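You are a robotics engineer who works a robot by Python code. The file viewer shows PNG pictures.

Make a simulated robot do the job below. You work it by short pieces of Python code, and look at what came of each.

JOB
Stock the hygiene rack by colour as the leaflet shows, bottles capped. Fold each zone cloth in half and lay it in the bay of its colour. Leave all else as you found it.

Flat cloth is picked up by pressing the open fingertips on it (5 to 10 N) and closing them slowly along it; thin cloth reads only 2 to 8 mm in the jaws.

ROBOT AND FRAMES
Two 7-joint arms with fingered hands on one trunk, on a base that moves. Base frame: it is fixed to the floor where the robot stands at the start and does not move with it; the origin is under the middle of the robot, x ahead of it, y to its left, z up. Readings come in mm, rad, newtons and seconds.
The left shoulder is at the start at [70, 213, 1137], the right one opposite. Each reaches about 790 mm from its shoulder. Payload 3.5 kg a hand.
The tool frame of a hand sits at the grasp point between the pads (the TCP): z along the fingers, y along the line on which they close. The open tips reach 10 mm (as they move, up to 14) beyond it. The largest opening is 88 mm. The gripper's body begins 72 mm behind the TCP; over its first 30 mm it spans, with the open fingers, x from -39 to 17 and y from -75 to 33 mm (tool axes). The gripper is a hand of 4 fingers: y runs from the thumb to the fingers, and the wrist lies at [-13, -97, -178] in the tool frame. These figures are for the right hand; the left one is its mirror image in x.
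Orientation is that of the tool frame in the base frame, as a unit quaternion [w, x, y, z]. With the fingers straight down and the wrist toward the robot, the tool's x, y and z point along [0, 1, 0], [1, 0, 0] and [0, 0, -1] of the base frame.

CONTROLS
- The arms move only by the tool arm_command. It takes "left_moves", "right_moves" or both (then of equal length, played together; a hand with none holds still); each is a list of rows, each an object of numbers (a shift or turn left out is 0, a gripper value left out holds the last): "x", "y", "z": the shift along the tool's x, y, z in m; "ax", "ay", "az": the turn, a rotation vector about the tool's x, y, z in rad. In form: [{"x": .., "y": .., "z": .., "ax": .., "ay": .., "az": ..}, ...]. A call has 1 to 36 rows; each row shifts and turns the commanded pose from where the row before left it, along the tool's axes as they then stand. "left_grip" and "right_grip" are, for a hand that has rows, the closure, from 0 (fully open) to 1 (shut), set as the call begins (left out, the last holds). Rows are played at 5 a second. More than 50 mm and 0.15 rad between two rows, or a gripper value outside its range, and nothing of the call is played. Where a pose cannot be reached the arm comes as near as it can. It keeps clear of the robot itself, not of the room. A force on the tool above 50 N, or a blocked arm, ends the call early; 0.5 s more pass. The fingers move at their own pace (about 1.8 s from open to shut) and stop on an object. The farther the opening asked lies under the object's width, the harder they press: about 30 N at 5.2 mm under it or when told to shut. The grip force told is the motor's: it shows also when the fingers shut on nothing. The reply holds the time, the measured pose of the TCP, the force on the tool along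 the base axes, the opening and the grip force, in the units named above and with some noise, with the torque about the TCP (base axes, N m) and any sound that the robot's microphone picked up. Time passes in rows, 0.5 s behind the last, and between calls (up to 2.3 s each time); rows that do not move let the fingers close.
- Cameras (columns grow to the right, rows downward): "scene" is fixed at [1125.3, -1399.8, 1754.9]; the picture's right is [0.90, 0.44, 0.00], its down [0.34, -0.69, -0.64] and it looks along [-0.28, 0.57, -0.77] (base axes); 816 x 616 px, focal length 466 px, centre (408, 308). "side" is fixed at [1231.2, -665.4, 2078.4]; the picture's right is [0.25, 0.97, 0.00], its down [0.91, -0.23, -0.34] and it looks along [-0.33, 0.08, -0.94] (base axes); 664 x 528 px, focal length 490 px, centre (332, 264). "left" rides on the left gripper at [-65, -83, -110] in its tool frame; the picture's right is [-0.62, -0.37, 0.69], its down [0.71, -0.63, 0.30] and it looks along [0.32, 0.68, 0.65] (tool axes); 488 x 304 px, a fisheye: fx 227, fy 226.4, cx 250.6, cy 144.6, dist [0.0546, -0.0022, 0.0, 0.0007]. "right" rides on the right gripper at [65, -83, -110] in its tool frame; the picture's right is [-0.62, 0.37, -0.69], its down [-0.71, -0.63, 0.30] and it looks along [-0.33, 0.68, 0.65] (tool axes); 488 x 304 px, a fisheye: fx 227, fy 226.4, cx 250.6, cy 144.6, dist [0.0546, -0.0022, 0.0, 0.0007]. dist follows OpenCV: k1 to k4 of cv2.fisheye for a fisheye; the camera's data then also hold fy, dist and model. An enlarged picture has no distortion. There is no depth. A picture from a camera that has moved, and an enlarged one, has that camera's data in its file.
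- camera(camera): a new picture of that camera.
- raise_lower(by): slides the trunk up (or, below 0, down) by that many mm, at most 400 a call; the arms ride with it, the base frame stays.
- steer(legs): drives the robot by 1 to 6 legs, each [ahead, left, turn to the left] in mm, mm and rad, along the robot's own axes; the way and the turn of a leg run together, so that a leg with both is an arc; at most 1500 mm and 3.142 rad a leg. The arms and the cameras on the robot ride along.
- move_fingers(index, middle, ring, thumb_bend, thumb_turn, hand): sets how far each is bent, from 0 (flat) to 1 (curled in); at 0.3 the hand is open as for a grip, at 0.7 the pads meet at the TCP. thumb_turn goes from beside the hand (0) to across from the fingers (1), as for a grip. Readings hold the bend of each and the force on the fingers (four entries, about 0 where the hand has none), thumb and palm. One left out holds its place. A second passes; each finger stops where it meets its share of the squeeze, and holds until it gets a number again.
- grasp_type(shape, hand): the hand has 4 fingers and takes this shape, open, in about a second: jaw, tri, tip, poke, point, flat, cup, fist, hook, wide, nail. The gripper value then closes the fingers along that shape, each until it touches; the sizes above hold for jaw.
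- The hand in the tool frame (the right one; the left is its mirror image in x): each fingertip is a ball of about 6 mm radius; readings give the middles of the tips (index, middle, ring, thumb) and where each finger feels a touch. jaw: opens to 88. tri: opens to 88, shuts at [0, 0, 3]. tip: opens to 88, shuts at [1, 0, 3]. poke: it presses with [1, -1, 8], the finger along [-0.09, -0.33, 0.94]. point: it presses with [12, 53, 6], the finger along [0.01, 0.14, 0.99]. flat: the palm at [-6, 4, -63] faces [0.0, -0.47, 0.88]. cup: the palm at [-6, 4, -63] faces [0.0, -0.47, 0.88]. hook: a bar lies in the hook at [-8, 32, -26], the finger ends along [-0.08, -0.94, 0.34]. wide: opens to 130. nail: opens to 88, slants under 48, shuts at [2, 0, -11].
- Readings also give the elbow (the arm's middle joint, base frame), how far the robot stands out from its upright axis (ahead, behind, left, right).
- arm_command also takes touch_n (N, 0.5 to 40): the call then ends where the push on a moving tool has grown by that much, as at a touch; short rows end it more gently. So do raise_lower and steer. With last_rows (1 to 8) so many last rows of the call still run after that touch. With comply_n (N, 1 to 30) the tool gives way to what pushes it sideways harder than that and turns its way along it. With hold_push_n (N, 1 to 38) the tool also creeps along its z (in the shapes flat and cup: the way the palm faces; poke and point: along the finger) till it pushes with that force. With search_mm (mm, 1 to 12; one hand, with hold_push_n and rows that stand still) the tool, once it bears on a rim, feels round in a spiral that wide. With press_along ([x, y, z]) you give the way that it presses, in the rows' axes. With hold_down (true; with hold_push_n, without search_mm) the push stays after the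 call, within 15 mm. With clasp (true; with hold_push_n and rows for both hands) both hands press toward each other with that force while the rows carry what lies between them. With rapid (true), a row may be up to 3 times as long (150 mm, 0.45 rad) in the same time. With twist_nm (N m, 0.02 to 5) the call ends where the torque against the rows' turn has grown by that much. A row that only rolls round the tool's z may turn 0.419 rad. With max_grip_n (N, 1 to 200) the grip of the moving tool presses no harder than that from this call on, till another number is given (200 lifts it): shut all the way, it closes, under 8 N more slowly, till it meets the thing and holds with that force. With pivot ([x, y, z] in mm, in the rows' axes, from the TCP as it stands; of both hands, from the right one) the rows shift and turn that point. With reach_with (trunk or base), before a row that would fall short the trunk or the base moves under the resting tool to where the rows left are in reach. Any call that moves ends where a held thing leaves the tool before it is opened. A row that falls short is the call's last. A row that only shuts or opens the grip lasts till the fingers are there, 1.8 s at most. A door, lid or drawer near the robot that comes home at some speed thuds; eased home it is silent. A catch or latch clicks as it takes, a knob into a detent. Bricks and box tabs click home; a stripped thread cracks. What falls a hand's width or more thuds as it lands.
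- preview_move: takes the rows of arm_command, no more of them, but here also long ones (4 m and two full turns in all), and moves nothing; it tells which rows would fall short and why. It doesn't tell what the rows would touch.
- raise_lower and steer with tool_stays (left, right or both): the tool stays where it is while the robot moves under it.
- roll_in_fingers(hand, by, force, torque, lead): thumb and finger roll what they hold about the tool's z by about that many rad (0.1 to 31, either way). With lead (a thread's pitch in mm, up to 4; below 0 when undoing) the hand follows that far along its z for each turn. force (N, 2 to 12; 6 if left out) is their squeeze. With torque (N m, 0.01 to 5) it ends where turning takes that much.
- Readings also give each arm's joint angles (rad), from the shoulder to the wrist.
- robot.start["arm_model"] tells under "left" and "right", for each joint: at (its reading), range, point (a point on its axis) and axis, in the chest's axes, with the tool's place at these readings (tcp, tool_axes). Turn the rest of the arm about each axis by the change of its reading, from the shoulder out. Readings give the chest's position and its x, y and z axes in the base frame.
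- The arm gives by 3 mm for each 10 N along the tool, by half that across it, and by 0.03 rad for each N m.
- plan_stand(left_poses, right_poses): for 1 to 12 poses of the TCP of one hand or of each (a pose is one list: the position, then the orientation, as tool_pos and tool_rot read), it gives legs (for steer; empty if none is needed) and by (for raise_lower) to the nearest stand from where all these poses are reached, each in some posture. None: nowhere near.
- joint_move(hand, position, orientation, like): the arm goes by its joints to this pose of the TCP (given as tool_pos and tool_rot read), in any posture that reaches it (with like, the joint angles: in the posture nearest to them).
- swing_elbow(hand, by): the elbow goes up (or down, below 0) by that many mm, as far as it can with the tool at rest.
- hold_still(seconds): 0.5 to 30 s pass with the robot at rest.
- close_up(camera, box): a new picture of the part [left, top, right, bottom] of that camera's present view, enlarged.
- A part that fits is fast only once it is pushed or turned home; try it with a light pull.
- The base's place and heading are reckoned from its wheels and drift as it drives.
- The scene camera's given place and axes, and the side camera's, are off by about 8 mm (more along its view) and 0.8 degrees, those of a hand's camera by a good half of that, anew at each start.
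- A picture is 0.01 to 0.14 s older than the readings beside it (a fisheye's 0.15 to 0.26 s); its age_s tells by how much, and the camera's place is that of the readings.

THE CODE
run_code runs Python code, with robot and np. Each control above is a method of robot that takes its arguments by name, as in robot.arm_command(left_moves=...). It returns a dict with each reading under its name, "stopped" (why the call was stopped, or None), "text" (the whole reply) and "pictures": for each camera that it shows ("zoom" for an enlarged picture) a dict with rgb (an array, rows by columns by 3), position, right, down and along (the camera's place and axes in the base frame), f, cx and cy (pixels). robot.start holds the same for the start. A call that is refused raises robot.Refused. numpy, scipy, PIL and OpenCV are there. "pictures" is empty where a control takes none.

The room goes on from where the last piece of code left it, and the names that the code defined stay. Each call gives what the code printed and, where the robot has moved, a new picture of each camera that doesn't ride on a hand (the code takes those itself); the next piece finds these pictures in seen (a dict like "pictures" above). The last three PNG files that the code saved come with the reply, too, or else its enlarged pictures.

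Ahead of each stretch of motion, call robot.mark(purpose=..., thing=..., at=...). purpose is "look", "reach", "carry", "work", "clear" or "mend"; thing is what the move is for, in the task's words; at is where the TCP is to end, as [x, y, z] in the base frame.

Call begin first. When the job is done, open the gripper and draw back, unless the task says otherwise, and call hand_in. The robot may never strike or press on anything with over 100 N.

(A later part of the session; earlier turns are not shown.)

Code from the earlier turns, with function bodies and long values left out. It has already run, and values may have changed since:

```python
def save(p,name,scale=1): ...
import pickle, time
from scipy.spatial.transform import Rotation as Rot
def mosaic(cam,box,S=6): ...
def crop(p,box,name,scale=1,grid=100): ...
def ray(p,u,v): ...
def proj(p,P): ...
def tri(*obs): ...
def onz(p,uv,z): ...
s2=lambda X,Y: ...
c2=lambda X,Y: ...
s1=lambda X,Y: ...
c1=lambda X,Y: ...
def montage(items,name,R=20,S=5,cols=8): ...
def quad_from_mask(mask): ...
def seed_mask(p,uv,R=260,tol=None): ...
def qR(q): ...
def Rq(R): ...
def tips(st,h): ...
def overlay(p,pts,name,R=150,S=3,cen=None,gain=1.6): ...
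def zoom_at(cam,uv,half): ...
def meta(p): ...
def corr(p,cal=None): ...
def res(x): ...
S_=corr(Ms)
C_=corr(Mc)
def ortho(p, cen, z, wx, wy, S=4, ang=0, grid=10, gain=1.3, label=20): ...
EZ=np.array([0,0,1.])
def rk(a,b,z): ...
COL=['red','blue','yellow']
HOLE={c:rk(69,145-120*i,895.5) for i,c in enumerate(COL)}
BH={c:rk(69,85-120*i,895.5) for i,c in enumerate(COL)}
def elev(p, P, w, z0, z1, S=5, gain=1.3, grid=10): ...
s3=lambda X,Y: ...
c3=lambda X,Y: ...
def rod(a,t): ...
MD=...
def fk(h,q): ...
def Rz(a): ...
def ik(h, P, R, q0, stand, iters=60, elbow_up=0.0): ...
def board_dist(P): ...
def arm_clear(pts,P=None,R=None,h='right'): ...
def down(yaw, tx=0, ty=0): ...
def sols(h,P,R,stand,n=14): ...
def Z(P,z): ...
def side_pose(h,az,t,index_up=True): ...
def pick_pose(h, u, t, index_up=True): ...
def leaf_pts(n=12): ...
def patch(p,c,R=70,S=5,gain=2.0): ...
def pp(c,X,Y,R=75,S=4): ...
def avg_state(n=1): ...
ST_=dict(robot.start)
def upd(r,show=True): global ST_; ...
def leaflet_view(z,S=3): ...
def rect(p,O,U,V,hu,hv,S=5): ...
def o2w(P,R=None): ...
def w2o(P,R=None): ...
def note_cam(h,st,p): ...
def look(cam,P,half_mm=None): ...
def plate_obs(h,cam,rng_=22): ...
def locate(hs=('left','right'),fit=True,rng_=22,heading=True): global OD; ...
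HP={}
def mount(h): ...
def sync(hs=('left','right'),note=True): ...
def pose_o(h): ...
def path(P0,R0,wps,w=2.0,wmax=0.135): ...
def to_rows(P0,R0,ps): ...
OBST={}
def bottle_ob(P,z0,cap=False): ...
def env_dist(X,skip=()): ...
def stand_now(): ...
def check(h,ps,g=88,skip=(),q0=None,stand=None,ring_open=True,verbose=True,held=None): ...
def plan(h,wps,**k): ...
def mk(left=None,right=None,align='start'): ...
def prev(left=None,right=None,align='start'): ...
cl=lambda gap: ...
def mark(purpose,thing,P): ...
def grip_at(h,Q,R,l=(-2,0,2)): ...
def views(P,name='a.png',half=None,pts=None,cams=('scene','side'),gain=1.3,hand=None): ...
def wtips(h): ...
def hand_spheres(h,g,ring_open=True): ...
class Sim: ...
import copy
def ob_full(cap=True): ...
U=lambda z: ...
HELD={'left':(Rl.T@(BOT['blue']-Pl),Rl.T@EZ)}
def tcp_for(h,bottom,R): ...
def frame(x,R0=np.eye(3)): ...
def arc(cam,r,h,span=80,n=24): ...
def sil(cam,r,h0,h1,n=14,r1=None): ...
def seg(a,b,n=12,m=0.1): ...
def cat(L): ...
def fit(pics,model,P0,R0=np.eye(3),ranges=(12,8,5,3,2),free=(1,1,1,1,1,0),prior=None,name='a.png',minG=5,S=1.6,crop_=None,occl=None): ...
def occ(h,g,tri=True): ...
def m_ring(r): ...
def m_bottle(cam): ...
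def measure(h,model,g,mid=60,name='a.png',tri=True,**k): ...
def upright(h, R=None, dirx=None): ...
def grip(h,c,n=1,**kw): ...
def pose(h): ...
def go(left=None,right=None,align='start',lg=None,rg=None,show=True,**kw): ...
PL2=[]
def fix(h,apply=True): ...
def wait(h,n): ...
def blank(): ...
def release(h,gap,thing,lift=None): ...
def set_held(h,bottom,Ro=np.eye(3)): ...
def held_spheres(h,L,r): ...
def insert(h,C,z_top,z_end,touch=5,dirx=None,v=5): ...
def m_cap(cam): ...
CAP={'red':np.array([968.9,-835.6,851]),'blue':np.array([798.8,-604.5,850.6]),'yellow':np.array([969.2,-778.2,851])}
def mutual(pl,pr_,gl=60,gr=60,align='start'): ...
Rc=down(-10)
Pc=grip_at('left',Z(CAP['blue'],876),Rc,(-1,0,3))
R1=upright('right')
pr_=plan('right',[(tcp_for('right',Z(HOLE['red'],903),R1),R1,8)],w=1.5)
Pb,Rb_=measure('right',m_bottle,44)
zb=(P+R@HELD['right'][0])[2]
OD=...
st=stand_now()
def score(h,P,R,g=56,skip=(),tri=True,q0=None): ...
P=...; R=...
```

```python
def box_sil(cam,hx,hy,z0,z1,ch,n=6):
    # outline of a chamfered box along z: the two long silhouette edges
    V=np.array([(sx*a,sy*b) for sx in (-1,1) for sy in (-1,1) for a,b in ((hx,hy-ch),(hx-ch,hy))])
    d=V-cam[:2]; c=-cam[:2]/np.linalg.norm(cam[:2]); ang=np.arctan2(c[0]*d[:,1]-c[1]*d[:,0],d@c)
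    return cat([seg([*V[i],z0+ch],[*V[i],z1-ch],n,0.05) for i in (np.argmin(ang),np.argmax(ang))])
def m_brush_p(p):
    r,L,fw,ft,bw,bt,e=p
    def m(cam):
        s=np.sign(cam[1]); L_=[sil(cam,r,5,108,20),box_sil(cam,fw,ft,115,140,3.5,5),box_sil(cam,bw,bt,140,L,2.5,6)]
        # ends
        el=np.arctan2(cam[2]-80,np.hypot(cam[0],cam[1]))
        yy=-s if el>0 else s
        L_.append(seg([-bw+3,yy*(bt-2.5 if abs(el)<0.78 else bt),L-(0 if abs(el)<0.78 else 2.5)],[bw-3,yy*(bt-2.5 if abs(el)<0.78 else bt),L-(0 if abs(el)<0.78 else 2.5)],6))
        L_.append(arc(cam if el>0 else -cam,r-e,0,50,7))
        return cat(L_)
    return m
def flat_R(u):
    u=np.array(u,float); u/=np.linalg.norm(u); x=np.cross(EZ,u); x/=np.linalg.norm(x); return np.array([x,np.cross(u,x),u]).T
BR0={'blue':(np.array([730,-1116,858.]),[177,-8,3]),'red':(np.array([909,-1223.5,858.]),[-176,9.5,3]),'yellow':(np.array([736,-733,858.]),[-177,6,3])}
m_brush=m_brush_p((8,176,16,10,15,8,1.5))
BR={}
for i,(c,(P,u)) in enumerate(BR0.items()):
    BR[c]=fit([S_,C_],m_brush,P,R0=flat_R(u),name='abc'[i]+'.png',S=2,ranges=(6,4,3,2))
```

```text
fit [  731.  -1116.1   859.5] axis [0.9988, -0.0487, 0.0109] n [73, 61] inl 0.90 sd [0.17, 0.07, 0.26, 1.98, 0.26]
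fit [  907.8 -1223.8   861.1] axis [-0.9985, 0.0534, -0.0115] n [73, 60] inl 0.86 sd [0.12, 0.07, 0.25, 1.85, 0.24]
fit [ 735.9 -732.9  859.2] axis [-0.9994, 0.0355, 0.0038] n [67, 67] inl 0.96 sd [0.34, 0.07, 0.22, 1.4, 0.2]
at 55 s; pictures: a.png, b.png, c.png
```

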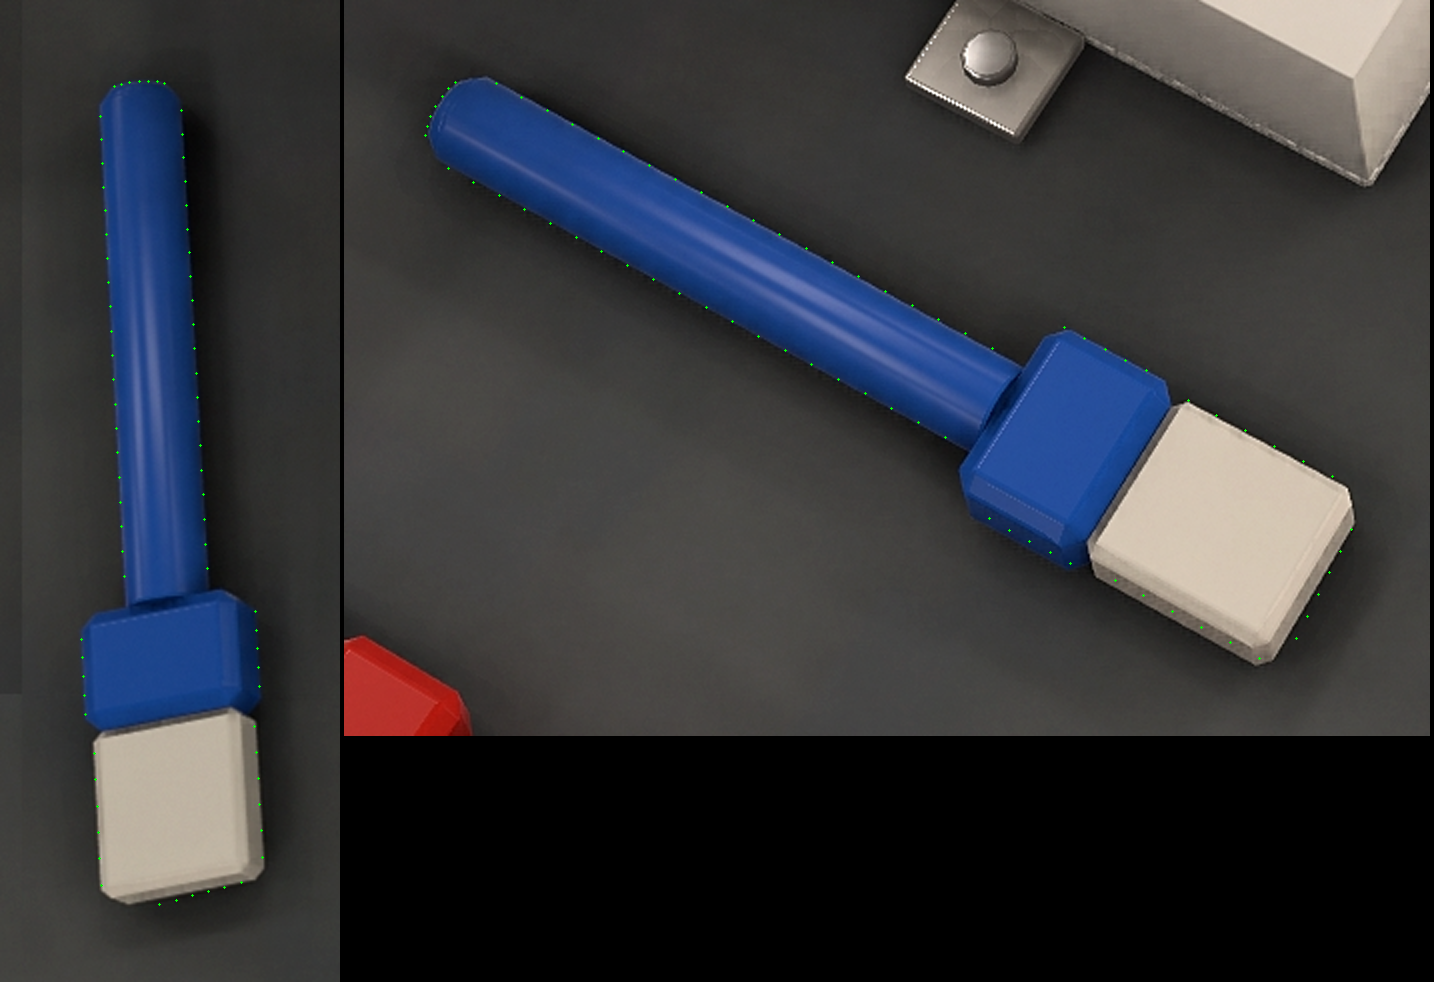

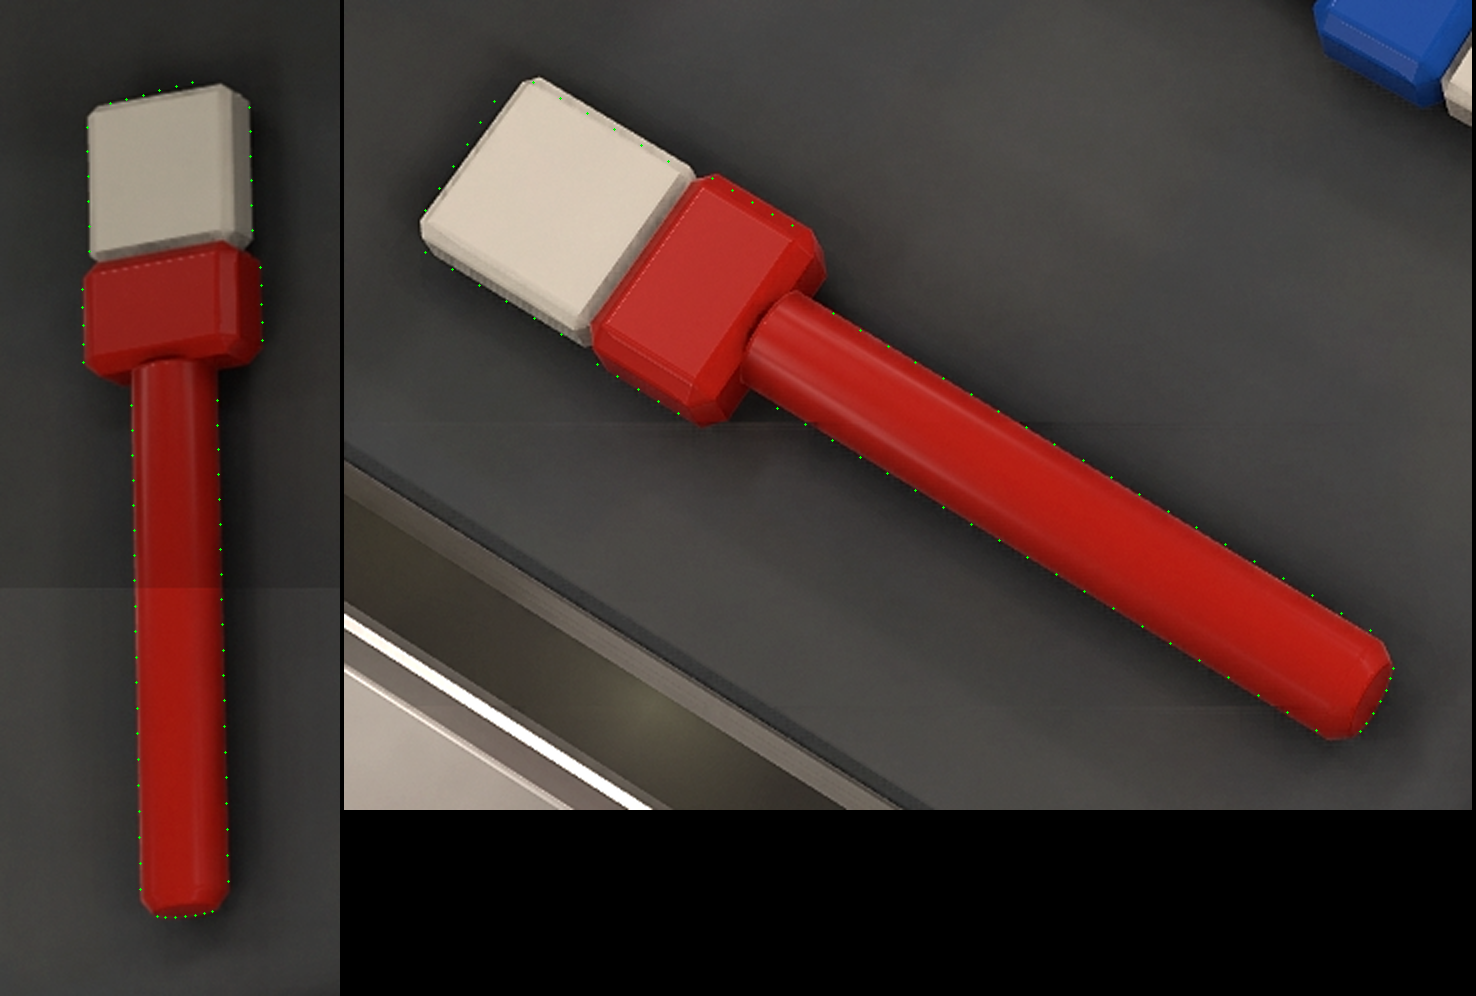

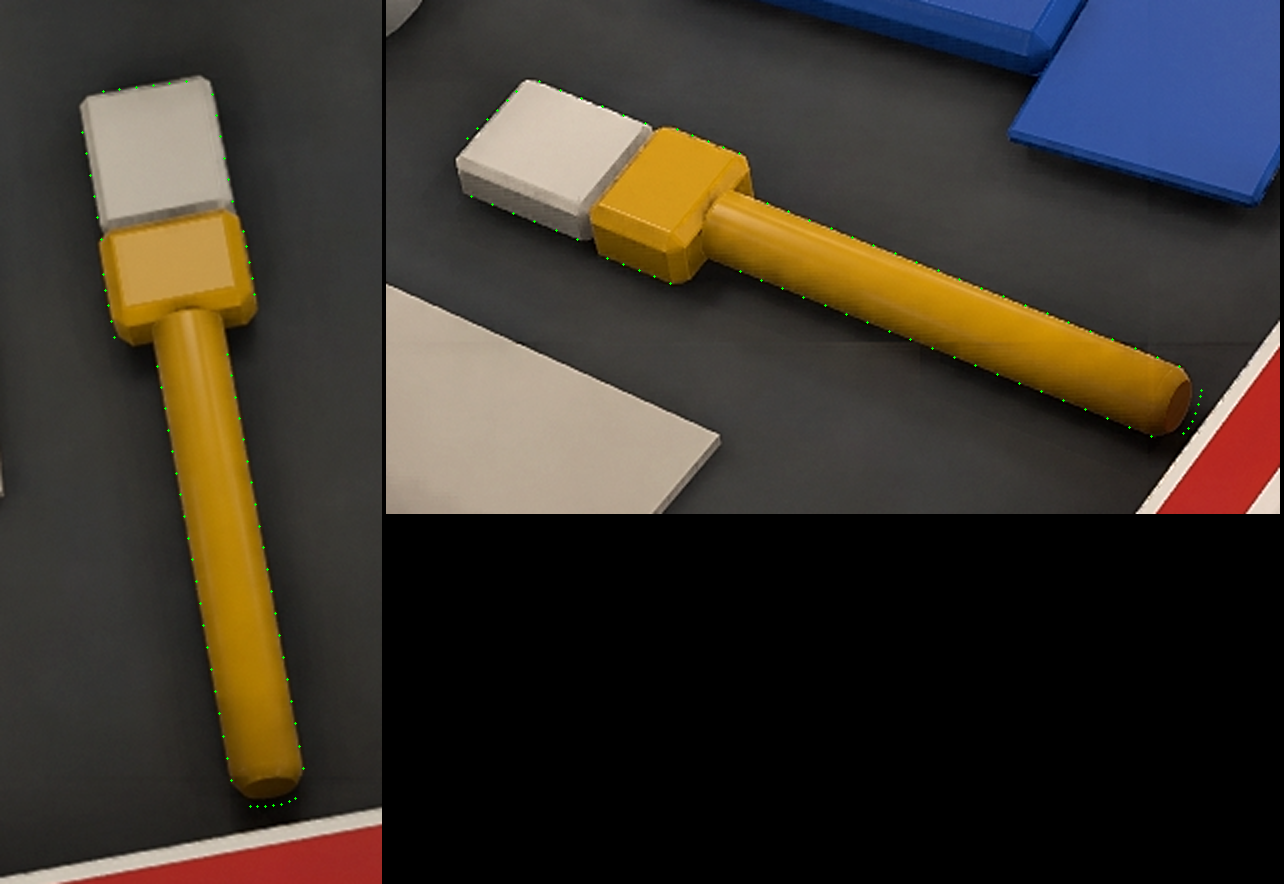

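```python
from scipy.spatial import ConvexHull
def cbox(hx,hy,z0,z1,c):
    zc,hz=(z0+z1)/2,(z1-z0)/2
    return np.array([(sx*a,sy*b,zc+sz*d) for sx in (-1,1) for sy in (-1,1) for sz in (-1,1) for a,b,d in ((hx,hy-c,hz-c),(hx-c,hy,hz-c),(hx-c,hy-c,hz))],float)
def ccyl(r,z0,z1,c,n=32):
    a=np.linspace(0,2*np.pi,n,endpoint=False)
    return np.vstack([np.stack([rr*np.cos(a),rr*np.sin(a),np.full(n,z)],1) for rr,z in ((r-c,z0),(r,z0+c),(r,z1))])
def solid(parts,step=3.0,zmin=-1):
    def m(cam):
        cen=np.vstack(parts).mean(0); w=cen-cam; w/=np.linalg.norm(w); e1=np.cross(w,[0.3,0.5,0.81]); e1/=np.linalg.norm(e1); e2=np.cross(w,e1)
        pj=lambda X:np.stack([(X-cam)@e1,(X-cam)@e2],1)/((X-cam)@w)[:,None]*np.linalg.norm(cen-cam)
        H=[ConvexHull(pj(p)) for p in parts]; X=[];T=[]
        for i,(p,h) in enumerate(zip(parts,H)):
            v=p[h.vertices]; q=pj(v); l=np.linalg.norm(np.roll(q,-1,0)-q,axis=1); cs=np.concatenate([[0],np.cumsum(l)])
            s=np.arange(step/2,cs[-1],step); k=np.searchsorted(cs,s)-1; f=((s-cs[k])/l[k])[:,None]
            d=np.roll(v,-1,0)[k]-v[k]; x=v[k]+f*d; ok=x[:,2]>zmin
            for j,hj in enumerate(H):
                if j!=i: ok&=(pj(x)@hj.equations[:,:2].T+hj.equations[:,2]).max(1)>1.0
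            X.append(x[ok]); T.append((d/np.linalg.norm(d,axis=1)[:,None])[ok])
        return np.vstack(X),np.vstack(T)
    return m
BRP=[ccyl(8,0,115,2.5),cbox(16,10,115,140,3),cbox(15,7,140,175,2)]
SCP=[cbox(34.5,2.5,0,60,1),cbox(13,9,60,160,4.5)]
m_brush=solid(BRP); m_scr=solid(SCP)
ALL=(1,1,1,1,1,1)
for i,(c,(P,u)) in enumerate(BR0.items()):
    BR[c]=fit([S_,C_],m_brush,*BR[c],name='a.png' if c=='yellow' else None,S=2,ranges=(6,4,3,2),free=ALL); print('   head side',np.round(BR[c][1][:,0],3).tolist())
SC0={'red':(np.array([970.5,-1245,859.]),[0.106,1,0]),'yellow':(np.array([964,-887.5,859.]),[0.22,-1,0]),'blue':(np.array([720,-639.5,859.]),[-1,-0.075,0])}
SC={}
for i,(c,(P,u)) in enumerate(SC0.items()):
    SC[c]=fit([S_,C_],m_scr,P,R0=flat_R(u),name=[None,'b.png','c.png'][i],S=2,ranges=(8,5,3,2),free=ALL); print('   side',np.round(SC[c][1][:,0],3).tolist())
```

```text
fit [  731.  -1115.9   860.2] axis [0.9986, -0.0525, -0.0011] n [128, 123] inl 0.90 sd [0.12, 0.06, 0.17, 1.31, 0.18, 0.06]
   head side [0.052, 0.987, 0.151]
fit [  907.9 -1224.1   860.5] axis [-0.9983, 0.0584, -0.0015] n [122, 122] inl 0.92 sd [0.11, 0.06, 0.19, 1.21, 0.2, 0.06]
   head side [-0.058, -0.995, -0.077]
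fit [ 734.4 -733.   859.4] axis [-0.9993, 0.0372, 0.0011] n [120, 120] inl 0.89 sd [0.15, 0.09, 0.19, 1.28, 0.19, 0.09]
   head side [-0.037, -0.992, 0.118]
fit [  969.5 -1245.2   860.8] axis [0.1072, 0.9941, -0.0167] n [125, 145] inl 0.90 sd [0.09, 0.08, 0.37, 0.4, 0.87, 0.09]
   side [-0.991, 0.108, 0.073]
fit [ 963.5 -887.4  858.7] axis [0.2144, -0.9767, 0.0004] n [150, 124] inl 0.87 sd [0.11, 0.07, 0.3, 0.37, 0.75, 0.1]
   side [0.976, 0.214, -0.035]
fit [ 719.7 -638.5  858.4] axis [-0.9966, -0.0811, -0.0129] n [135, 109] inl 0.84 sd [0.12, 0.12, 0.23, 0.47, 0.21, 0.12]
   side [0.081, -0.996, 0.023]
at 55 s; pictures: a.png, b.png, c.png
```

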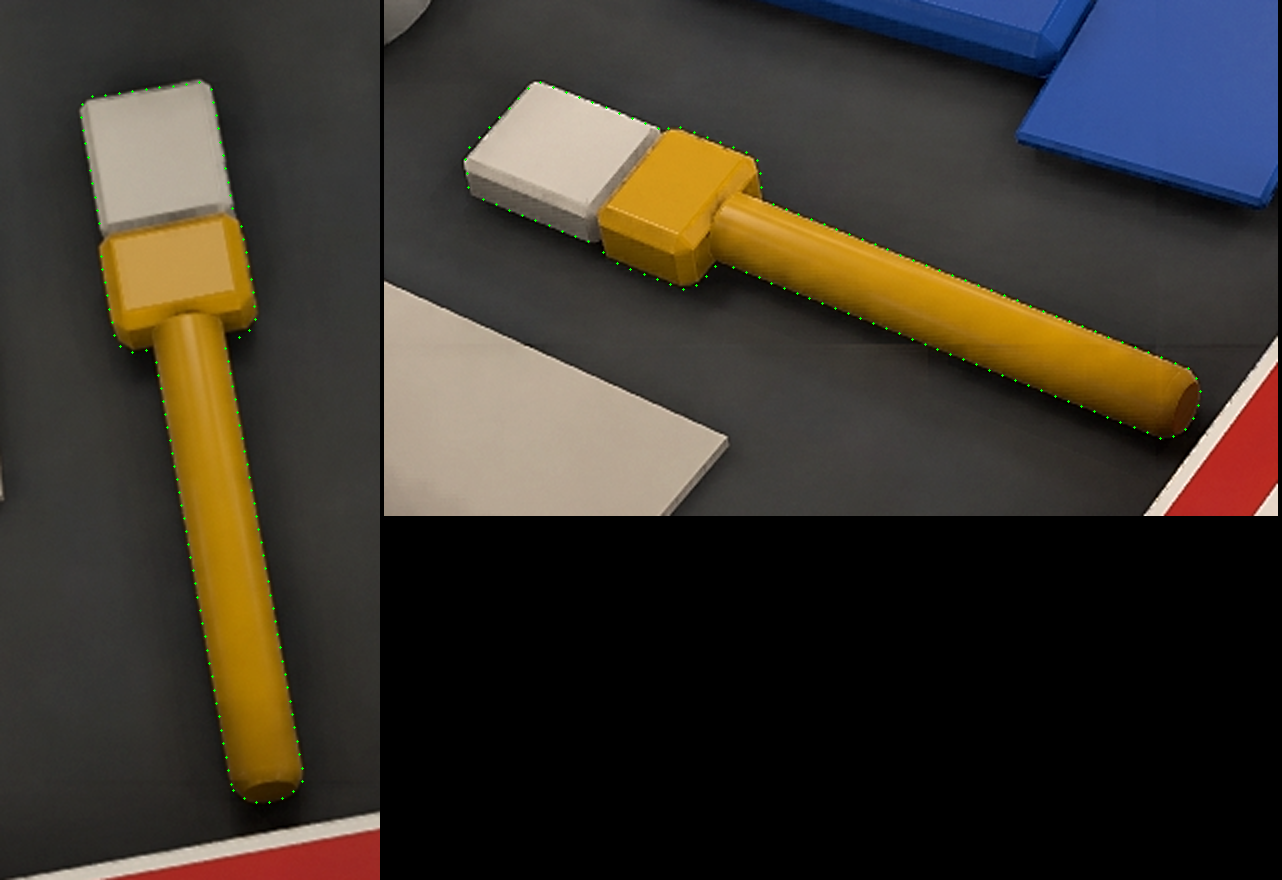

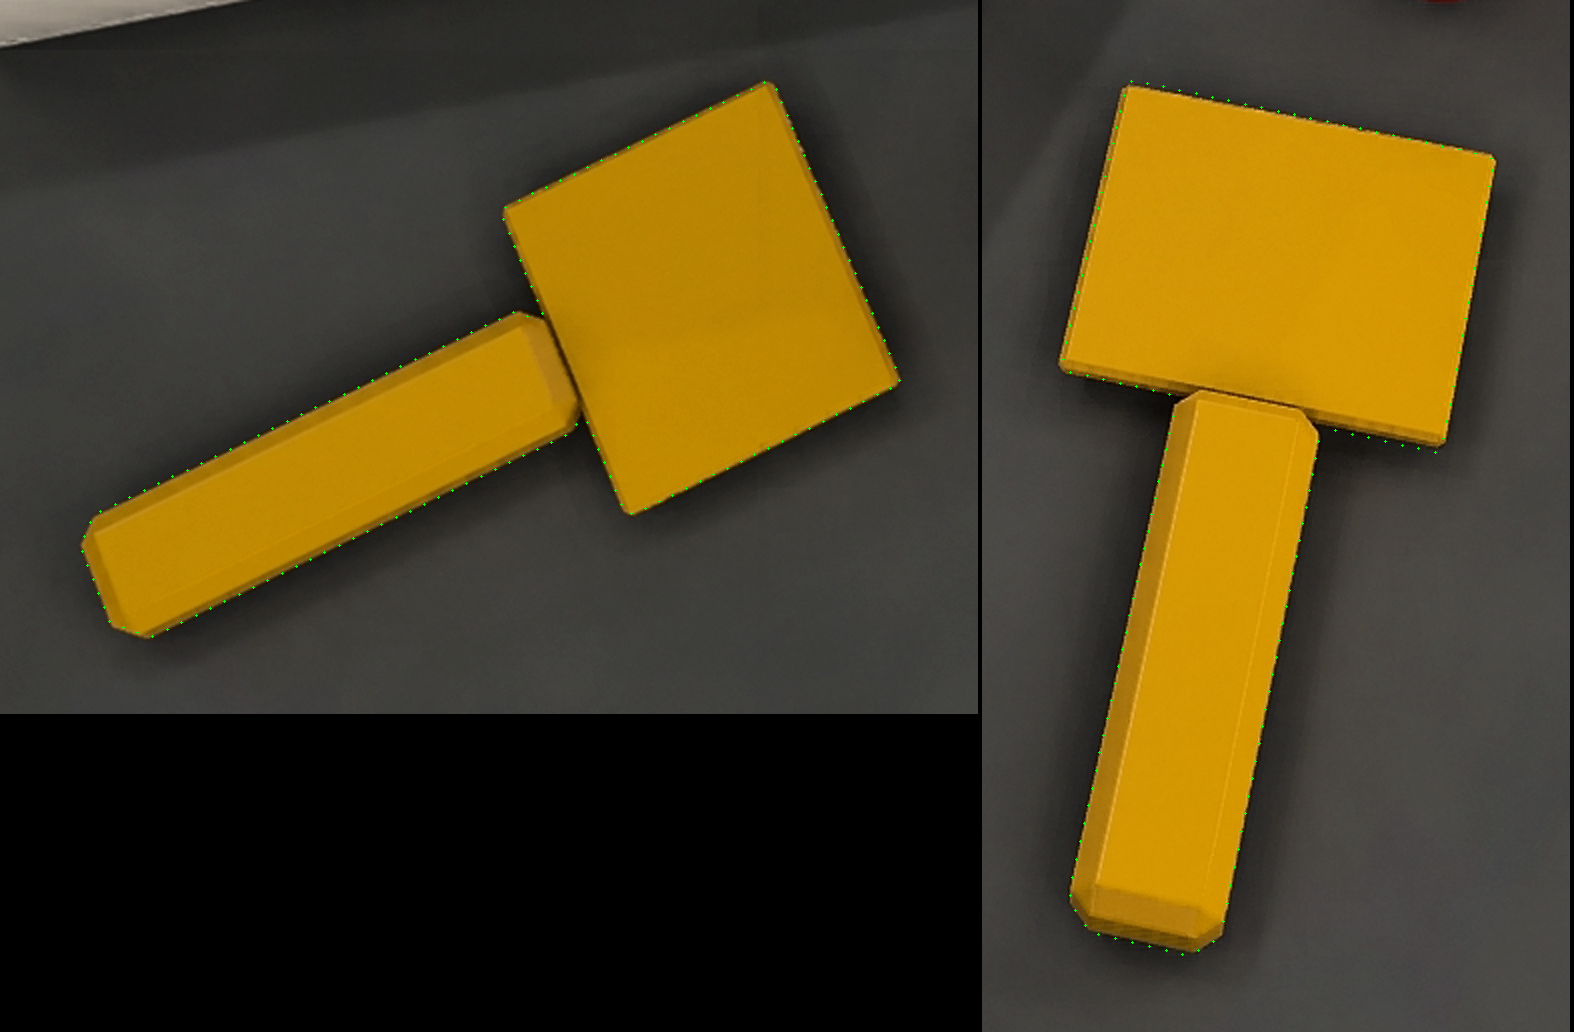

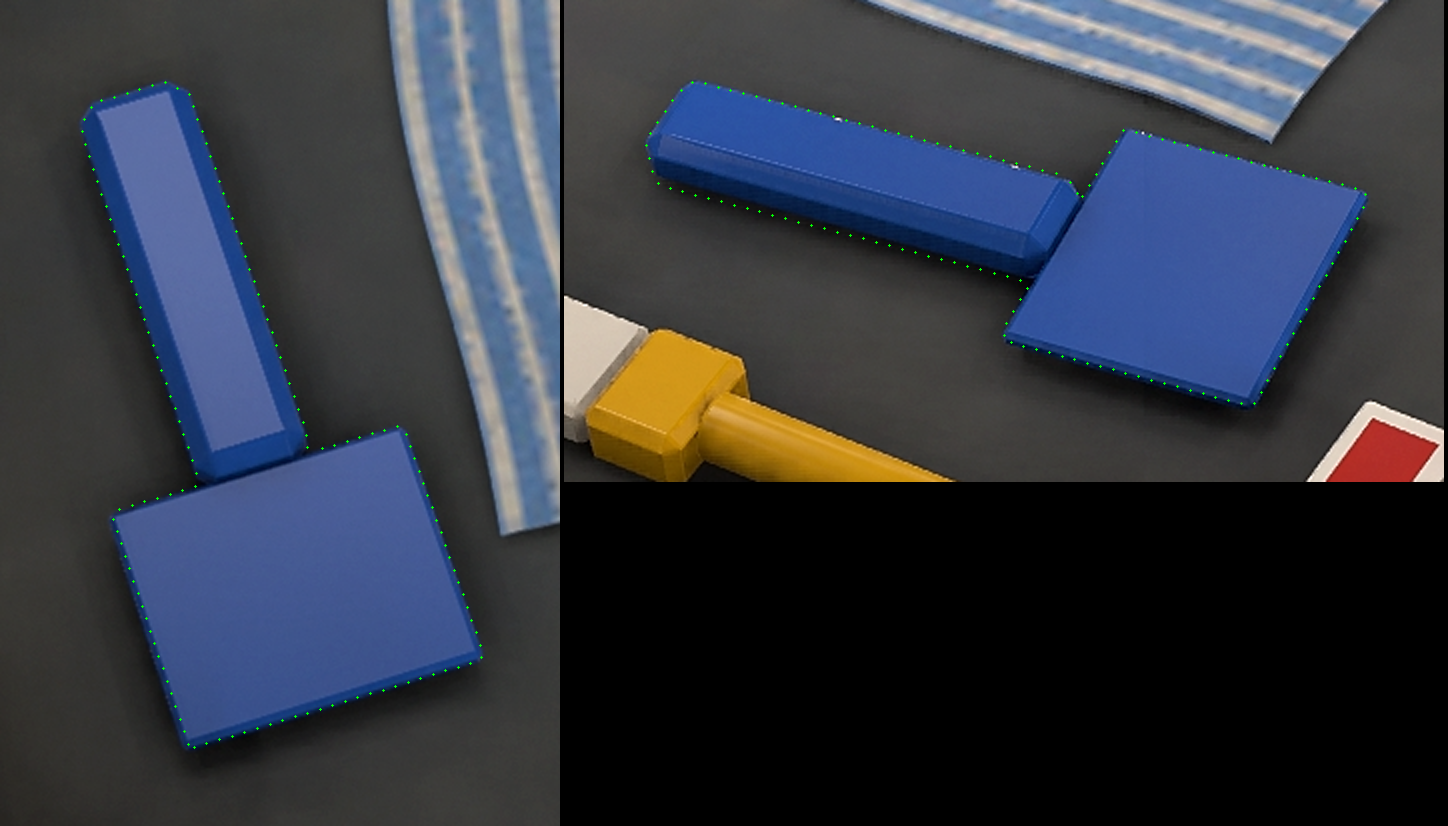

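```python
BRP=[ccyl(8,0,115,2.5),cbox(16,9,115,140,3),cbox(15,7,140,175,2)]
SCP=[cbox(34.5,2,0,60,1),cbox(13,8,60,160,4.5)]
m_brush=solid(BRP); m_scr=solid(SCP)
for D_,m in ((BR,m_brush),(SC,m_scr)):
    for c in COL:
        P,R=D_[c]; u=R[:,2].copy(); u[2]=0
        D_[c]=fit([S_,C_],m,P,flat_R(u),name=None,ranges=(4,3,2),free=(1,1,1,0,0,1))
OBsave=copy.deepcopy(OBST); OBST.clear()
for c in COL: OBST['bottle '+c]=bottle_ob(HOLE[c],853,True)
Pb,Rb_=BR['blue']; u=Rb_[:,2]
for t in (5,10,15):
    S=Sim('right',stand_now()); Rp=pick_pose('right',u,t,False); Pp=Pb+u*127.5; Pp[2]=861
    print('t',t)
    S.go('pick',[(Z(S.P,1080),S.R),(Z(Pp,1080)+[0,40,0],Rp),(Pp,Rp)],skip=('bottle red',))
    for az in (-3,10,20):
        S2=copy.copy(S); Rf=side_pose('right',az,t,False)
        S2.go('az %d'%az,[(Z(Pp,1010),Rp),(Z(BH['blue'],1170)+[30,-110,0],Rf),(Z(BH['blue'],1150),Rf),(Z(BH['blue'],983),Rf)],g=42,skip=('table','rack'))
OBST.clear(); OBST.update(OBsave)
```

```text
fit [  907.9 -1224.2   860.4] axis [-0.9983, 0.0587, 0.0] n [129, 125] inl 0.90 sd [0.1, 0.07, 0.11, 0.08]
fit [  731.1 -1115.9   860.2] axis [0.9987, -0.0519, 0.0] n [130, 131] inl 0.89 sd [0.09, 0.07, 0.1, 0.09]
fit [ 734.4 -733.   859.4] axis [-0.9993, 0.038, 0.0] n [121, 121] inl 0.84 sd [0.14, 0.09, 0.12, 0.09]
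fit [  968.9 -1245.1   859.5] axis [0.1134, 0.9936, 0.0] n [132, 147] inl 0.86 sd [0.12, 0.05, 0.16, 0.11]
fit [ 719.8 -638.6  858.1] axis [-0.9967, -0.0812, 0.0] n [141, 136] inl 0.85 sd [0.11, 0.12, 0.18, 0.11]
fit [ 963.1 -887.5  858.7] axis [0.217, -0.9762, 0.0] n [150, 141] inl 0.78 sd [0.14, 0.07, 0.16, 0.12]
t 5
    pick: right 18 rows; ik err 0.1 arm-stand 58 lim 0.17 {'table': (2, 17), 'rack': (17, 17), 'bottle blue': (31, 0)} q end [1.46, 0.44, 0.23, 0.74, -0.69, -0.97, -1.44]
    az -3: right 24 rows; ik err 69.3 arm-stand 63 lim 0.03 {'bottle blue': (9, 23), 'bottle yellow': (12, 23)} q end [1.65, -0.08, -0.03, 1.76, -1.44, 0.99, -2.97]
    az 10: right 24 rows; ik err 61.5 arm-stand 68 lim 0.03 {'bottle blue': (13, 22), 'bottle yellow': (6, 22)} q end [1.62, 0.09, -0.02, 1.65, -1.44, 0.56, -2.97]
    az 20: right 24 rows; ik err 44.3 arm-stand 68 lim 0.03 {'bottle blue': (15, 23), 'bottle yellow': (2, 23)} q end [1.58, 0.2, 0.02, 1.55, -1.44, 0.28, -2.97]
t 10
    pick: right 18 rows; ik err 0.1 arm-stand 37 lim 0.17 {'table': (1, 17), 'rack': (17, 17), 'bottle blue': (31, 0)} q end [1.35, 0.42, 0.38, 0.56, -0.62, -1.18, -1.41]
    az -3: right 24 rows; ik err 45.5 arm-stand 47 lim 0.03 {'bottle blue': (8, 22), 'bottle yellow': (12, 23)} q end [1.68, -0.05, -0.01, 1.83, -1.44, 0.96, -2.97]
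    az 10: right 24 rows; ik err 36.6 arm-stand 48 lim 0.03 {'bottle blue': (13, 22), 'bottle yellow': (6, 22)} q end [1.67, 0.08, -0.04, 1.75, -1.44, 0.58, -2.97]
    az 20: right 24 rows; ik err 21.2 arm-stand 48 lim 0.03 {'bottle blue': (14, 22), 'bottle yellow': (1, 22)} q end [1.64, 0.16, -0.04, 1.66, -1.44, 0.33, -2.97]
t 15
    pick: right 18 rows; ik err 0.1 arm-stand 13 lim 0.17 {'table': (0, 17), 'rack': (16, 16), 'bottle blue': (31, 0)} q end [1.23, 0.36, 0.57, 0.31, -0.41, -1.41, -1.52]
    az -3: right 24 rows; ik err 21.0 arm-stand 23 lim 0.03 {'bottle blue': (8, 23), 'bottle yellow': (12, 23)} q end [1.7, -0.02, -0.01, 1.9, -1.44, 0.93, -2.97]
    az 10: right 24 rows; ik err 11.2 arm-stand 23 lim 0.03 {'bottle blue': (13, 23), 'bottle yellow': (6, 22)} q end [1.7, 0.07, -0.06, 1.83, -1.44, 0.6, -2.97]
    az 20: right 24 rows; ik err 0.1 arm-stand 23 lim 0.04 {'bottle blue': (14, 22), 'bottle yellow': (1, 23)} q end [1.69, 0.14, -0.06, 1.75, -1.42, 0.35, -2.96]
at 55 s; pictures: none, as the robot has not moved
```

```python
def pick_frame(h,T,s,index_up):
    P,R=T; Rp=pick_pose(h,R[:,2],0,index_up); Pp=grip_at(h,P+R[:,2]*s,Rp,(0,0,2.5)); return Pp,Rp
def rel(T,Hd): return Hd[1].T@(T[0]-Hd[0]),Hd[1].T@T[1]          # thing in the tool frame
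def hand_for(T,rl): R=T[1]@rl[1].T; return T[0]-R@rl[0],R
def take_frame(h,T,s,sgn):
    P,R=T; z=-R[:,2]; y=sgn*R[:,1]; Rt=np.array([np.cross(y,z),y,z]).T
    return grip_at(h,P+R[:,2]*s,Rt,(-1.5,0,3)),Rt
def track(h,q,A,B,st,n=5):
    from scipy.spatial.transform import Slerp
    sl=Slerp([0,1],Rot.from_matrix([A[1],B[1]])); cost=0; am=1e9; lim=9
    for t in np.linspace(0,1,n+1)[1:]:
        q2,e,pts=ik(h,A[0]+(B[0]-A[0])*t,sl(t).as_matrix(),q,st,iters=25)
        if e>1: return None
        cost+=np.abs(q2-q).sum(); q=q2; am=min(am,arm_clear(pts))
    return q,cost,am,np.min(np.abs(q[:,None]-MD[h]['rng'])),pts
OTH={'left':'right','right':'left'}
QN={'left':np.array([1.9,0.35,1.05,1.7,0.55,0.2,-0.5]),'right':np.array([2.0,0.2,0.2,1.6,-0.3,-0.2,-0.6])}
def search(h1,T,s1,s2,up,dest,n=260,seed=0):
    st=stand_now(); h2=OTH[h1]; A=pick_frame(h1,T,s1,up); rl=rel(T,A); A2=(A[0]+U(170),A[1])
    F=(Z(dest,1060+s2),down(-3)); g=np.random.default_rng(seed)
    pN=lambda h:(lambda p,r:(Rz(st[2])@p+np.array([st[0],st[1],st[3]]),Rz(st[2])@r))(*fk(h,QN[h])[:2])
    a=track(h1,QN[h1],pN(h1),A2,st,10); b=track(h2,QN[h2],pN(h2),F,st,8)
    if a is None or b is None: print('unreachable',a is None,b is None); return []
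    a0=track(h1,a[0],A2,A,st); print('  pick',None if a0 is None else (np.round(a0[0],2).tolist(),round(a0[2])))
    def ev(x):
        tilt,az,spin=x[3:6]; Rt=rod(np.array([-np.sin(az),np.cos(az),0]),tilt)@Rz(spin); Tt=(x[:3]-Rt[:,2]*120,Rt)
        if min(Tt[0][2],x[2])<1065: return None
        B=hand_for(Tt,rl); Cc=take_frame(h2,Tt,s2,1)
        c1,r1=hand_spheres(h1,24,False); c2,r2=hand_spheres(h2,50,False)
        X1=B[0]+c1@B[1].T; X2=Cc[0]+c2@Cc[1].T
        if min(min((v-r).min() for v in env_dist(X).values()) for X,r in ((X1,r1),(X2,r2)))<30: return None
        u1=track(h1,a[0],A2,B,st)
        if u1 is None or u1[2]<45: return None
        u2=track(h2,b[0],F,Cc,st)
        if u2 is None or u2[2]<45: return None
        X1=np.vstack([X1,np.linspace(u1[4][3],u1[4][4],5)]);X2=np.vstack([X2,np.linspace(u2[4][3],u2[4][4],5)]); r1=np.r_[r1,[47]*5];r2=np.r_[r2,[47]*5]
        d=(np.linalg.norm(X1[:,None]-X2[None],axis=2)-r1[:,None]-r2[None]).min()
        if d<12: return None
        ang=lambda R1,R2:Rot.from_matrix(R1.T@R2).magnitude()
        cost=0.5*(u1[1]+u2[1])+ang(A[1],B[1])+ang(F[1],Cc[1])+(np.linalg.norm(B[0]-A2[0])+np.linalg.norm(Cc[0]-F[0]))/300+6*(max(0,0.3-u1[3])+max(0,0.3-u2[3]))+3*(max(0,0.7-u1[0][3])+max(0,0.7-u2[0][3]))
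        return cost,x,Tt,u1,u2,d
    out=[]
    for i in range(n):
        if out and i>n*0.5: x=out[0][1]+g.normal(0,1,6)*np.array([20,25,15,0.12,0.3,0.15])
        else: x=np.array([g.uniform(760,900),g.uniform(-1020,-700),g.uniform(1130,1230),g.uniform(0,1.1),(1 if h2=='left' else -1)*np.pi/2+g.normal(0,0.7),g.uniform(-np.pi,np.pi)])
        r=ev(x)
        if r: out.append(r); out.sort(key=lambda t:t[0])
    if out:
        c,x,Tt,u1,u2,d=out[0]; print('  cost %.2f'%c,'at',x[:3],'u',np.round(Tt[1][:,2],2).tolist(),'y2',np.round(Tt[1][:,1],2).tolist(),'gap',round(d),'q1',np.round(u1[0],2).tolist(),'q2',np.round(u2[0],2).tolist(),'stand',round(u1[2]),round(u2[2]))
    else: print('  none')
    return out
OBsave=copy.deepcopy(OBST); OBST.clear()
for c in COL: OBST['bottle '+c]=bottle_ob(HOLE[c],853,True)
t0=time.time(); HO={}
for key,h1,T,s1,s2,dest in [('br blue','right',BR['blue'],90,162,BH['blue']),('br red','right',BR['red'],90,162,BH['red']),('br yellow','left',BR['yellow'],90,162,BH['yellow'])]:
    for up in (True,False):
        print(key,'index up' if up else 'index down'); HO[key,up]=search(h1,T,s1,s2,up,dest)
print(time.time()-t0)
OBST.clear(); OBST.update(OBsave)
```

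```text
br blue index up
  pick ([1.73, -0.13, 0.22, 1.4, 0.89, -0.31, 1.44], 110)
  cost 8.24 at [ 780.1 -986.9 1212.7] u [0.45, 0.56, 0.69] y2 [0.8, -0.6, -0.04] gap 57 q1 [2.02, 0.78, 0.76, 1.46, -0.03, -1.44, 0.35] q2 [1.96, 0.46, 1.5, 1.7, 0.62, -0.33, -0.28] stand 151 213
br blue index down
  pick ([1.67, 0.43, -0.02, 1.18, -0.73, -0.64, -1.6], 97)
  cost 8.85 at [ 734.4 -959.7 1179.1] u [0.8, 0.43, 0.41] y2 [-0.03, -0.66, 0.75] gap 36 q1 [2.35, 0.57, 0.04, 1.86, -1.18, -1.01, -1.76] q2 [1.4, 0.27, 1.57, 1.11, -0.11, -1.41, -1.05] stand 160 151
br red index up
  pick ([1.5, 0.64, 0.13, 0.83, -0.77, -0.95, -1.61], 65)
  cost 6.01 at [ 826.1 -983.  1196.3] u [-0.57, 0.26, 0.78] y2 [0.64, -0.44, 0.62] gap 57 q1 [1.9, 0.62, 0.83, 1.15, -0.35, -1.37, -0.47] q2 [2.43, -0.03, 1.23, 2.13, 1.06, 0.75, 0.15] stand 138 155
br red index down
  pick ([1.74, 0.08, 0.12, 1.41, 0.8, -0.2, 1.3], 111)
  cost 8.01 at [ 835.4 -943.1 1205.4] u [-0.81, -0.05, 0.58] y2 [0.2, -0.96, 0.2] gap 36 q1 [2.04, 0.18, 0.64, 0.89, 0.87, -1.77, 1.11] q2 [2.49, 0.07, 1.2, 2.19, 0.84, 0.63, -0.94] stand 155 164
br yellow index up
unreachable True False
br yellow index down
  pick ([1.63, -0.26, 0.74, 1.93, 1.3, -0.13, 2.12], -23)
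  cost 8.53 at [ 819.8 -899.7 1174.9] u [-0.44, -0.37, 0.82] y2 [-0.04, 0.92, 0.39] gap 36 q1 [1.78, 0.34, 1.43, 1.17, 1.16, -1.14, 1.95] q2 [2.64, 0.58, 0.29, 2.13, -0.48, -0.26, -1.64] stand 80 180
61.31727433204651
at 55 s; pictures: none, as the robot has not moved
```

```python
def search(h1,T,s1,s2,up,dest,n=500,seed=0,lift=(0,0,170),q1=None,x0=None,ysg=1,yawF=-3):
    st=stand_now(); h2=OTH[h1]; A=pick_frame(h1,T,s1,up); rl=rel(T,A); A2=(A[0]+np.array(lift),A[1])
    F=(Z(dest,1060+s2),down(yawF)); g=np.random.default_rng(seed)
    pN=lambda h:(lambda p,r:(Rz(st[2])@p+np.array([st[0],st[1],st[3]]),Rz(st[2])@r))(*fk(h,QN[h])[:2])
    a=track(h1,QN[h1],pN(h1),A2,st,10) if q1 is None else track(h1,np.array(q1),A,A2,st,4)
    b=track(h2,QN[h2],pN(h2),F,st,8)
    if a is None or b is None: print('unreachable',a is None,b is None); return []
    a0=track(h1,a[0],A2,A,st); print('  pick',None if a0 is None else (np.round(a0[0],2).tolist(),round(a0[2])))
    c1,r1_=hand_spheres(h1,24,False); c2,r2_=hand_spheres(h2,50,False)
    ang=lambda R1,R2:Rot.from_matrix(R1.T@R2).magnitude()
    def ev(x):
        Rt=Rot.from_rotvec([x[3],x[4],0]).as_matrix()@Rz(x[5]); Tt=(x[:3]-Rt[:,2]*120,Rt)
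        if min(Tt[0][2],x[2])<1065: return None
        B=hand_for(Tt,rl); Cc=take_frame(h2,Tt,s2,ysg)
        X1=B[0]+c1@B[1].T; X2=Cc[0]+c2@Cc[1].T
        if min(min((v-r).min() for v in env_dist(X).values()) for X,r in ((X1,r1_),(X2,r2_)))<35: return None
        u1=track(h1,a[0],A2,B,st)
        if u1 is None or u1[2]<45: return None
        u2=track(h2,b[0],F,Cc,st)
        if u2 is None or u2[2]<45: return None
        X1=np.vstack([X1,np.linspace(u1[4][3],u1[4][4],5)]);X2=np.vstack([X2,np.linspace(u2[4][3],u2[4][4],5)]); r1=np.r_[r1_,[47]*5];r2=np.r_[r2_,[47]*5]
        d=(np.linalg.norm(X1[:,None]-X2[None],axis=2)-r1[:,None]-r2[None]).min()
        if d<12: return None
        cost=0.35*(u1[1]+u2[1])+ang(A[1],B[1])+1.3*ang(F[1],Cc[1])+(np.linalg.norm(B[0]-A2[0])+np.linalg.norm(Cc[0]-F[0]))/300+6*(max(0,0.3-u1[3])+max(0,0.3-u2[3]))+3*(max(0,0.7-u1[0][3])+max(0,0.7-u2[0][3]))
        return cost,x,Tt,u1,u2,d
    out=[]
    for i in range(n):
        if x0 is not None and i==0: x=np.array(x0,float)
        elif out and (i>n*0.3 or x0 is not None): x=out[0][1]+g.normal(0,1,6)*np.array([25,30,20,0.2,0.2,0.25])*(1.15-i/n)
        else: x=np.array([g.uniform(740,900),g.uniform(-1020,-700),g.uniform(1150,1240),g.normal(-0.3 if h2=='left' else 0.3,0.35),g.normal(0,0.35),g.uniform(-np.pi,np.pi)])
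        r=ev(x)
        if r: out.append(r); out.sort(key=lambda t:t[0])
    if out:
        c,x,Tt,u1,u2,d=out[0]; print('  cost %.2f'%c,'at',x[:3],'u',np.round(Tt[1][:,2],2).tolist(),'n',np.round(Tt[1][:,1],2).tolist(),'gap',round(d),'q1',np.round(u1[0],2).tolist(),'q2',np.round(u2[0],2).tolist(),'stand',round(u1[2]),round(u2[2]))
    else: print('  none')
    return out
OBsave=copy.deepcopy(OBST); OBST.clear()
for c in COL: OBST['bottle '+c]=bottle_ob(HOLE[c],853,True)
print(np.round(BR['blue'][1],2).tolist())
t0=time.time()
for up in (True,False):
    for ysg in (1,-1):
        print('blue',up,ysg); HO['br blue',up,ysg]=search('right',BR['blue'],90,162,up,BH['blue'],ysg=ysg)
print(time.time()-t0)
OBST.clear(); OBST.update(OBsave)
```

```text
[[0.05, 0.0, 1.0], [1.0, 0.0, -0.05], [0.0, 1.0, 0.0]]
blue True 1
  pick ([1.73, -0.13, 0.22, 1.4, 0.89, -0.31, 1.44], 110)
  cost 7.23 at [ 800.8 -980.7 1190.7] u [0.36, 0.56, 0.75] n [0.86, -0.52, -0.03] gap 57 q1 [1.85, 0.66, 0.85, 1.24, -0.08, -1.56, 0.26] q2 [1.99, 0.46, 1.45, 1.74, 0.64, -0.21, -0.25] stand 131 213
blue True -1
  pick ([1.73, -0.13, 0.22, 1.4, 0.89, -0.31, 1.44], 110)
  cost 6.08 at [ 889.7 -914.9 1121.9] u [0.31, 0.83, 0.46] n [-0.42, -0.31, 0.85] gap 58 q1 [2.48, -0.1, 0.48, 2.15, 0.58, 0.6, 0.96] q2 [1.85, 0.29, 1.41, 1.12, 1.17, -0.56, 0.5] stand 127 196
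blue False 1
  pick ([1.67, 0.43, -0.02, 1.18, -0.73, -0.64, -1.6], 97)
  cost 8.00 at [ 759.1 -994.7 1163.8] u [0.51, 0.61, 0.6] n [0.08, -0.73, 0.68] gap 36 q1 [1.79, 0.79, 0.82, 1.41, -1.17, -1.65, -1.67] q2 [1.58, 0.44, 1.39, 1.47, -0.09, -0.85, -1.18] stand 121 186
blue False -1
  pick ([1.67, 0.43, -0.02, 1.18, -0.73, -0.64, -1.6], 97)
  cost 4.71 at [ 852.9 -993.  1147.5] u [0.5, 0.52, 0.69] n [-0.78, -0.07, 0.62] gap 36 q1 [2.59, 0.01, -0.27, 2.09, -0.85, -0.12, -2.41] q2 [2.01, -0.1, 1.26, 0.86, 1.16, -0.68, 0.03] stand 175 186
97.7615327835083
at 55 s; pictures: none, as the robot has not moved
```

```python
def m_neck(cam): return cat([sil(cam,24,50,98,14),arc(cam,24.1,53.5),arc(cam,24.1,99.2),sil(cam,11,124,133,5),arc(cam,11,121.9,70,10),sil(cam,4.4,139,154,6,2.6)])
BIN={}
def bottle_in(c,name='b.png',hs=()):
    V=views(Z(HOLE[c],945),name='v.png')
    o=None
    if hs: o=[occ(h,60) for h in hs]; o=(np.vstack([a[0] for a in o]),np.concatenate([a[1] for a in o]))
    BIN[c]=fit(list(V.values()),m_neck,Z(HOLE[c],853),name=name,ranges=(6,4,3,2),occl=o,prior=[2,2,2,1,1,1]); print(c,'neck top',BIN[c][0]+BIN[c][1][:,2]*134,'foot off',BIN[c][0]-HOLE[c])
bottle_in('yellow',None); bottle_in('blue')
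neck=lambda c,h:BIN[c][0]+BIN[c][1][:,2]*h
Pl,Rl=pose('left'); Pr_,Rr_=pose('right')
Pp,Rp=pick_frame('right',BR['blue'],90,False); print(Pp)
pr_=plan('right',[(Z(Pr_,1075),Rr_,35),(Z(Pp,1075)+[0,30,0],Rp),(Z(Pp,980),Rp),(Pp+U(28),Rp,30)])
R1=down(-15)
pl_=wait('left',3)+plan('left',[(Pl+U(40),Rl,25),(tcp_for('left',np.array([800,-650,1045]),R1),R1),(tcp_for('left',Z(neck('blue',156),1050),R1),R1),(tcp_for('left',neck('blue',166),R1),R1,20)])
OBST['bottle blue']=bottle_ob(HOLE['blue'],853)
check('left',pl_,g=26,ring_open=False,held=held_spheres('left',30,14.5)); check('right',pr_,g=74,ring_open=False); mutual(pl_,pr_); prev(pl_,pr_)
```

```text
fit [ 844.8 -972.   854.1] axis [0.0004, -0.0015, 1.0] n [102, 97] inl 0.82 sd [0.2, 0.19, 0.15, 0.19, 0.19]
yellow neck top [ 844.9 -972.2  988.1] foot off [ -0.3  -1.1 -41.7]
fit [ 850.5 -851.7  853.8] axis [-0.0001, 0.0009, 1.0] n [105, 67] inl 0.89 sd [0.18, 0.21, 0.15, 0.21, 0.19]
blue neck top [ 850.5 -851.5  987.8] foot off [ -1.1  -0.8 -41.7]
[  821.  -1120.6   862.7]
left 17 rows; ik err 0.1 arm-stand 148 lim 0.20 {'table': (1, 2), 'bottle blue': (11, 16)} q end [2.03, 0.21, 1.06, 1.88, 0.96, 0.32, -0.15]
right 19 rows; ik err 0.1 arm-stand 115 lim 0.17 {'table': (32, 18), 'rack': (14, 18), 'bottle blue': (38, 0), 'bottle red': (9, 0)} q end [1.77, 0.43, -0.04, 1.27, -0.7, -0.66, -1.61]
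hand to hand (88, 0)
preview: every row is in reach
left
at 55 s; pictures: scene, side, v.png, b.png
```

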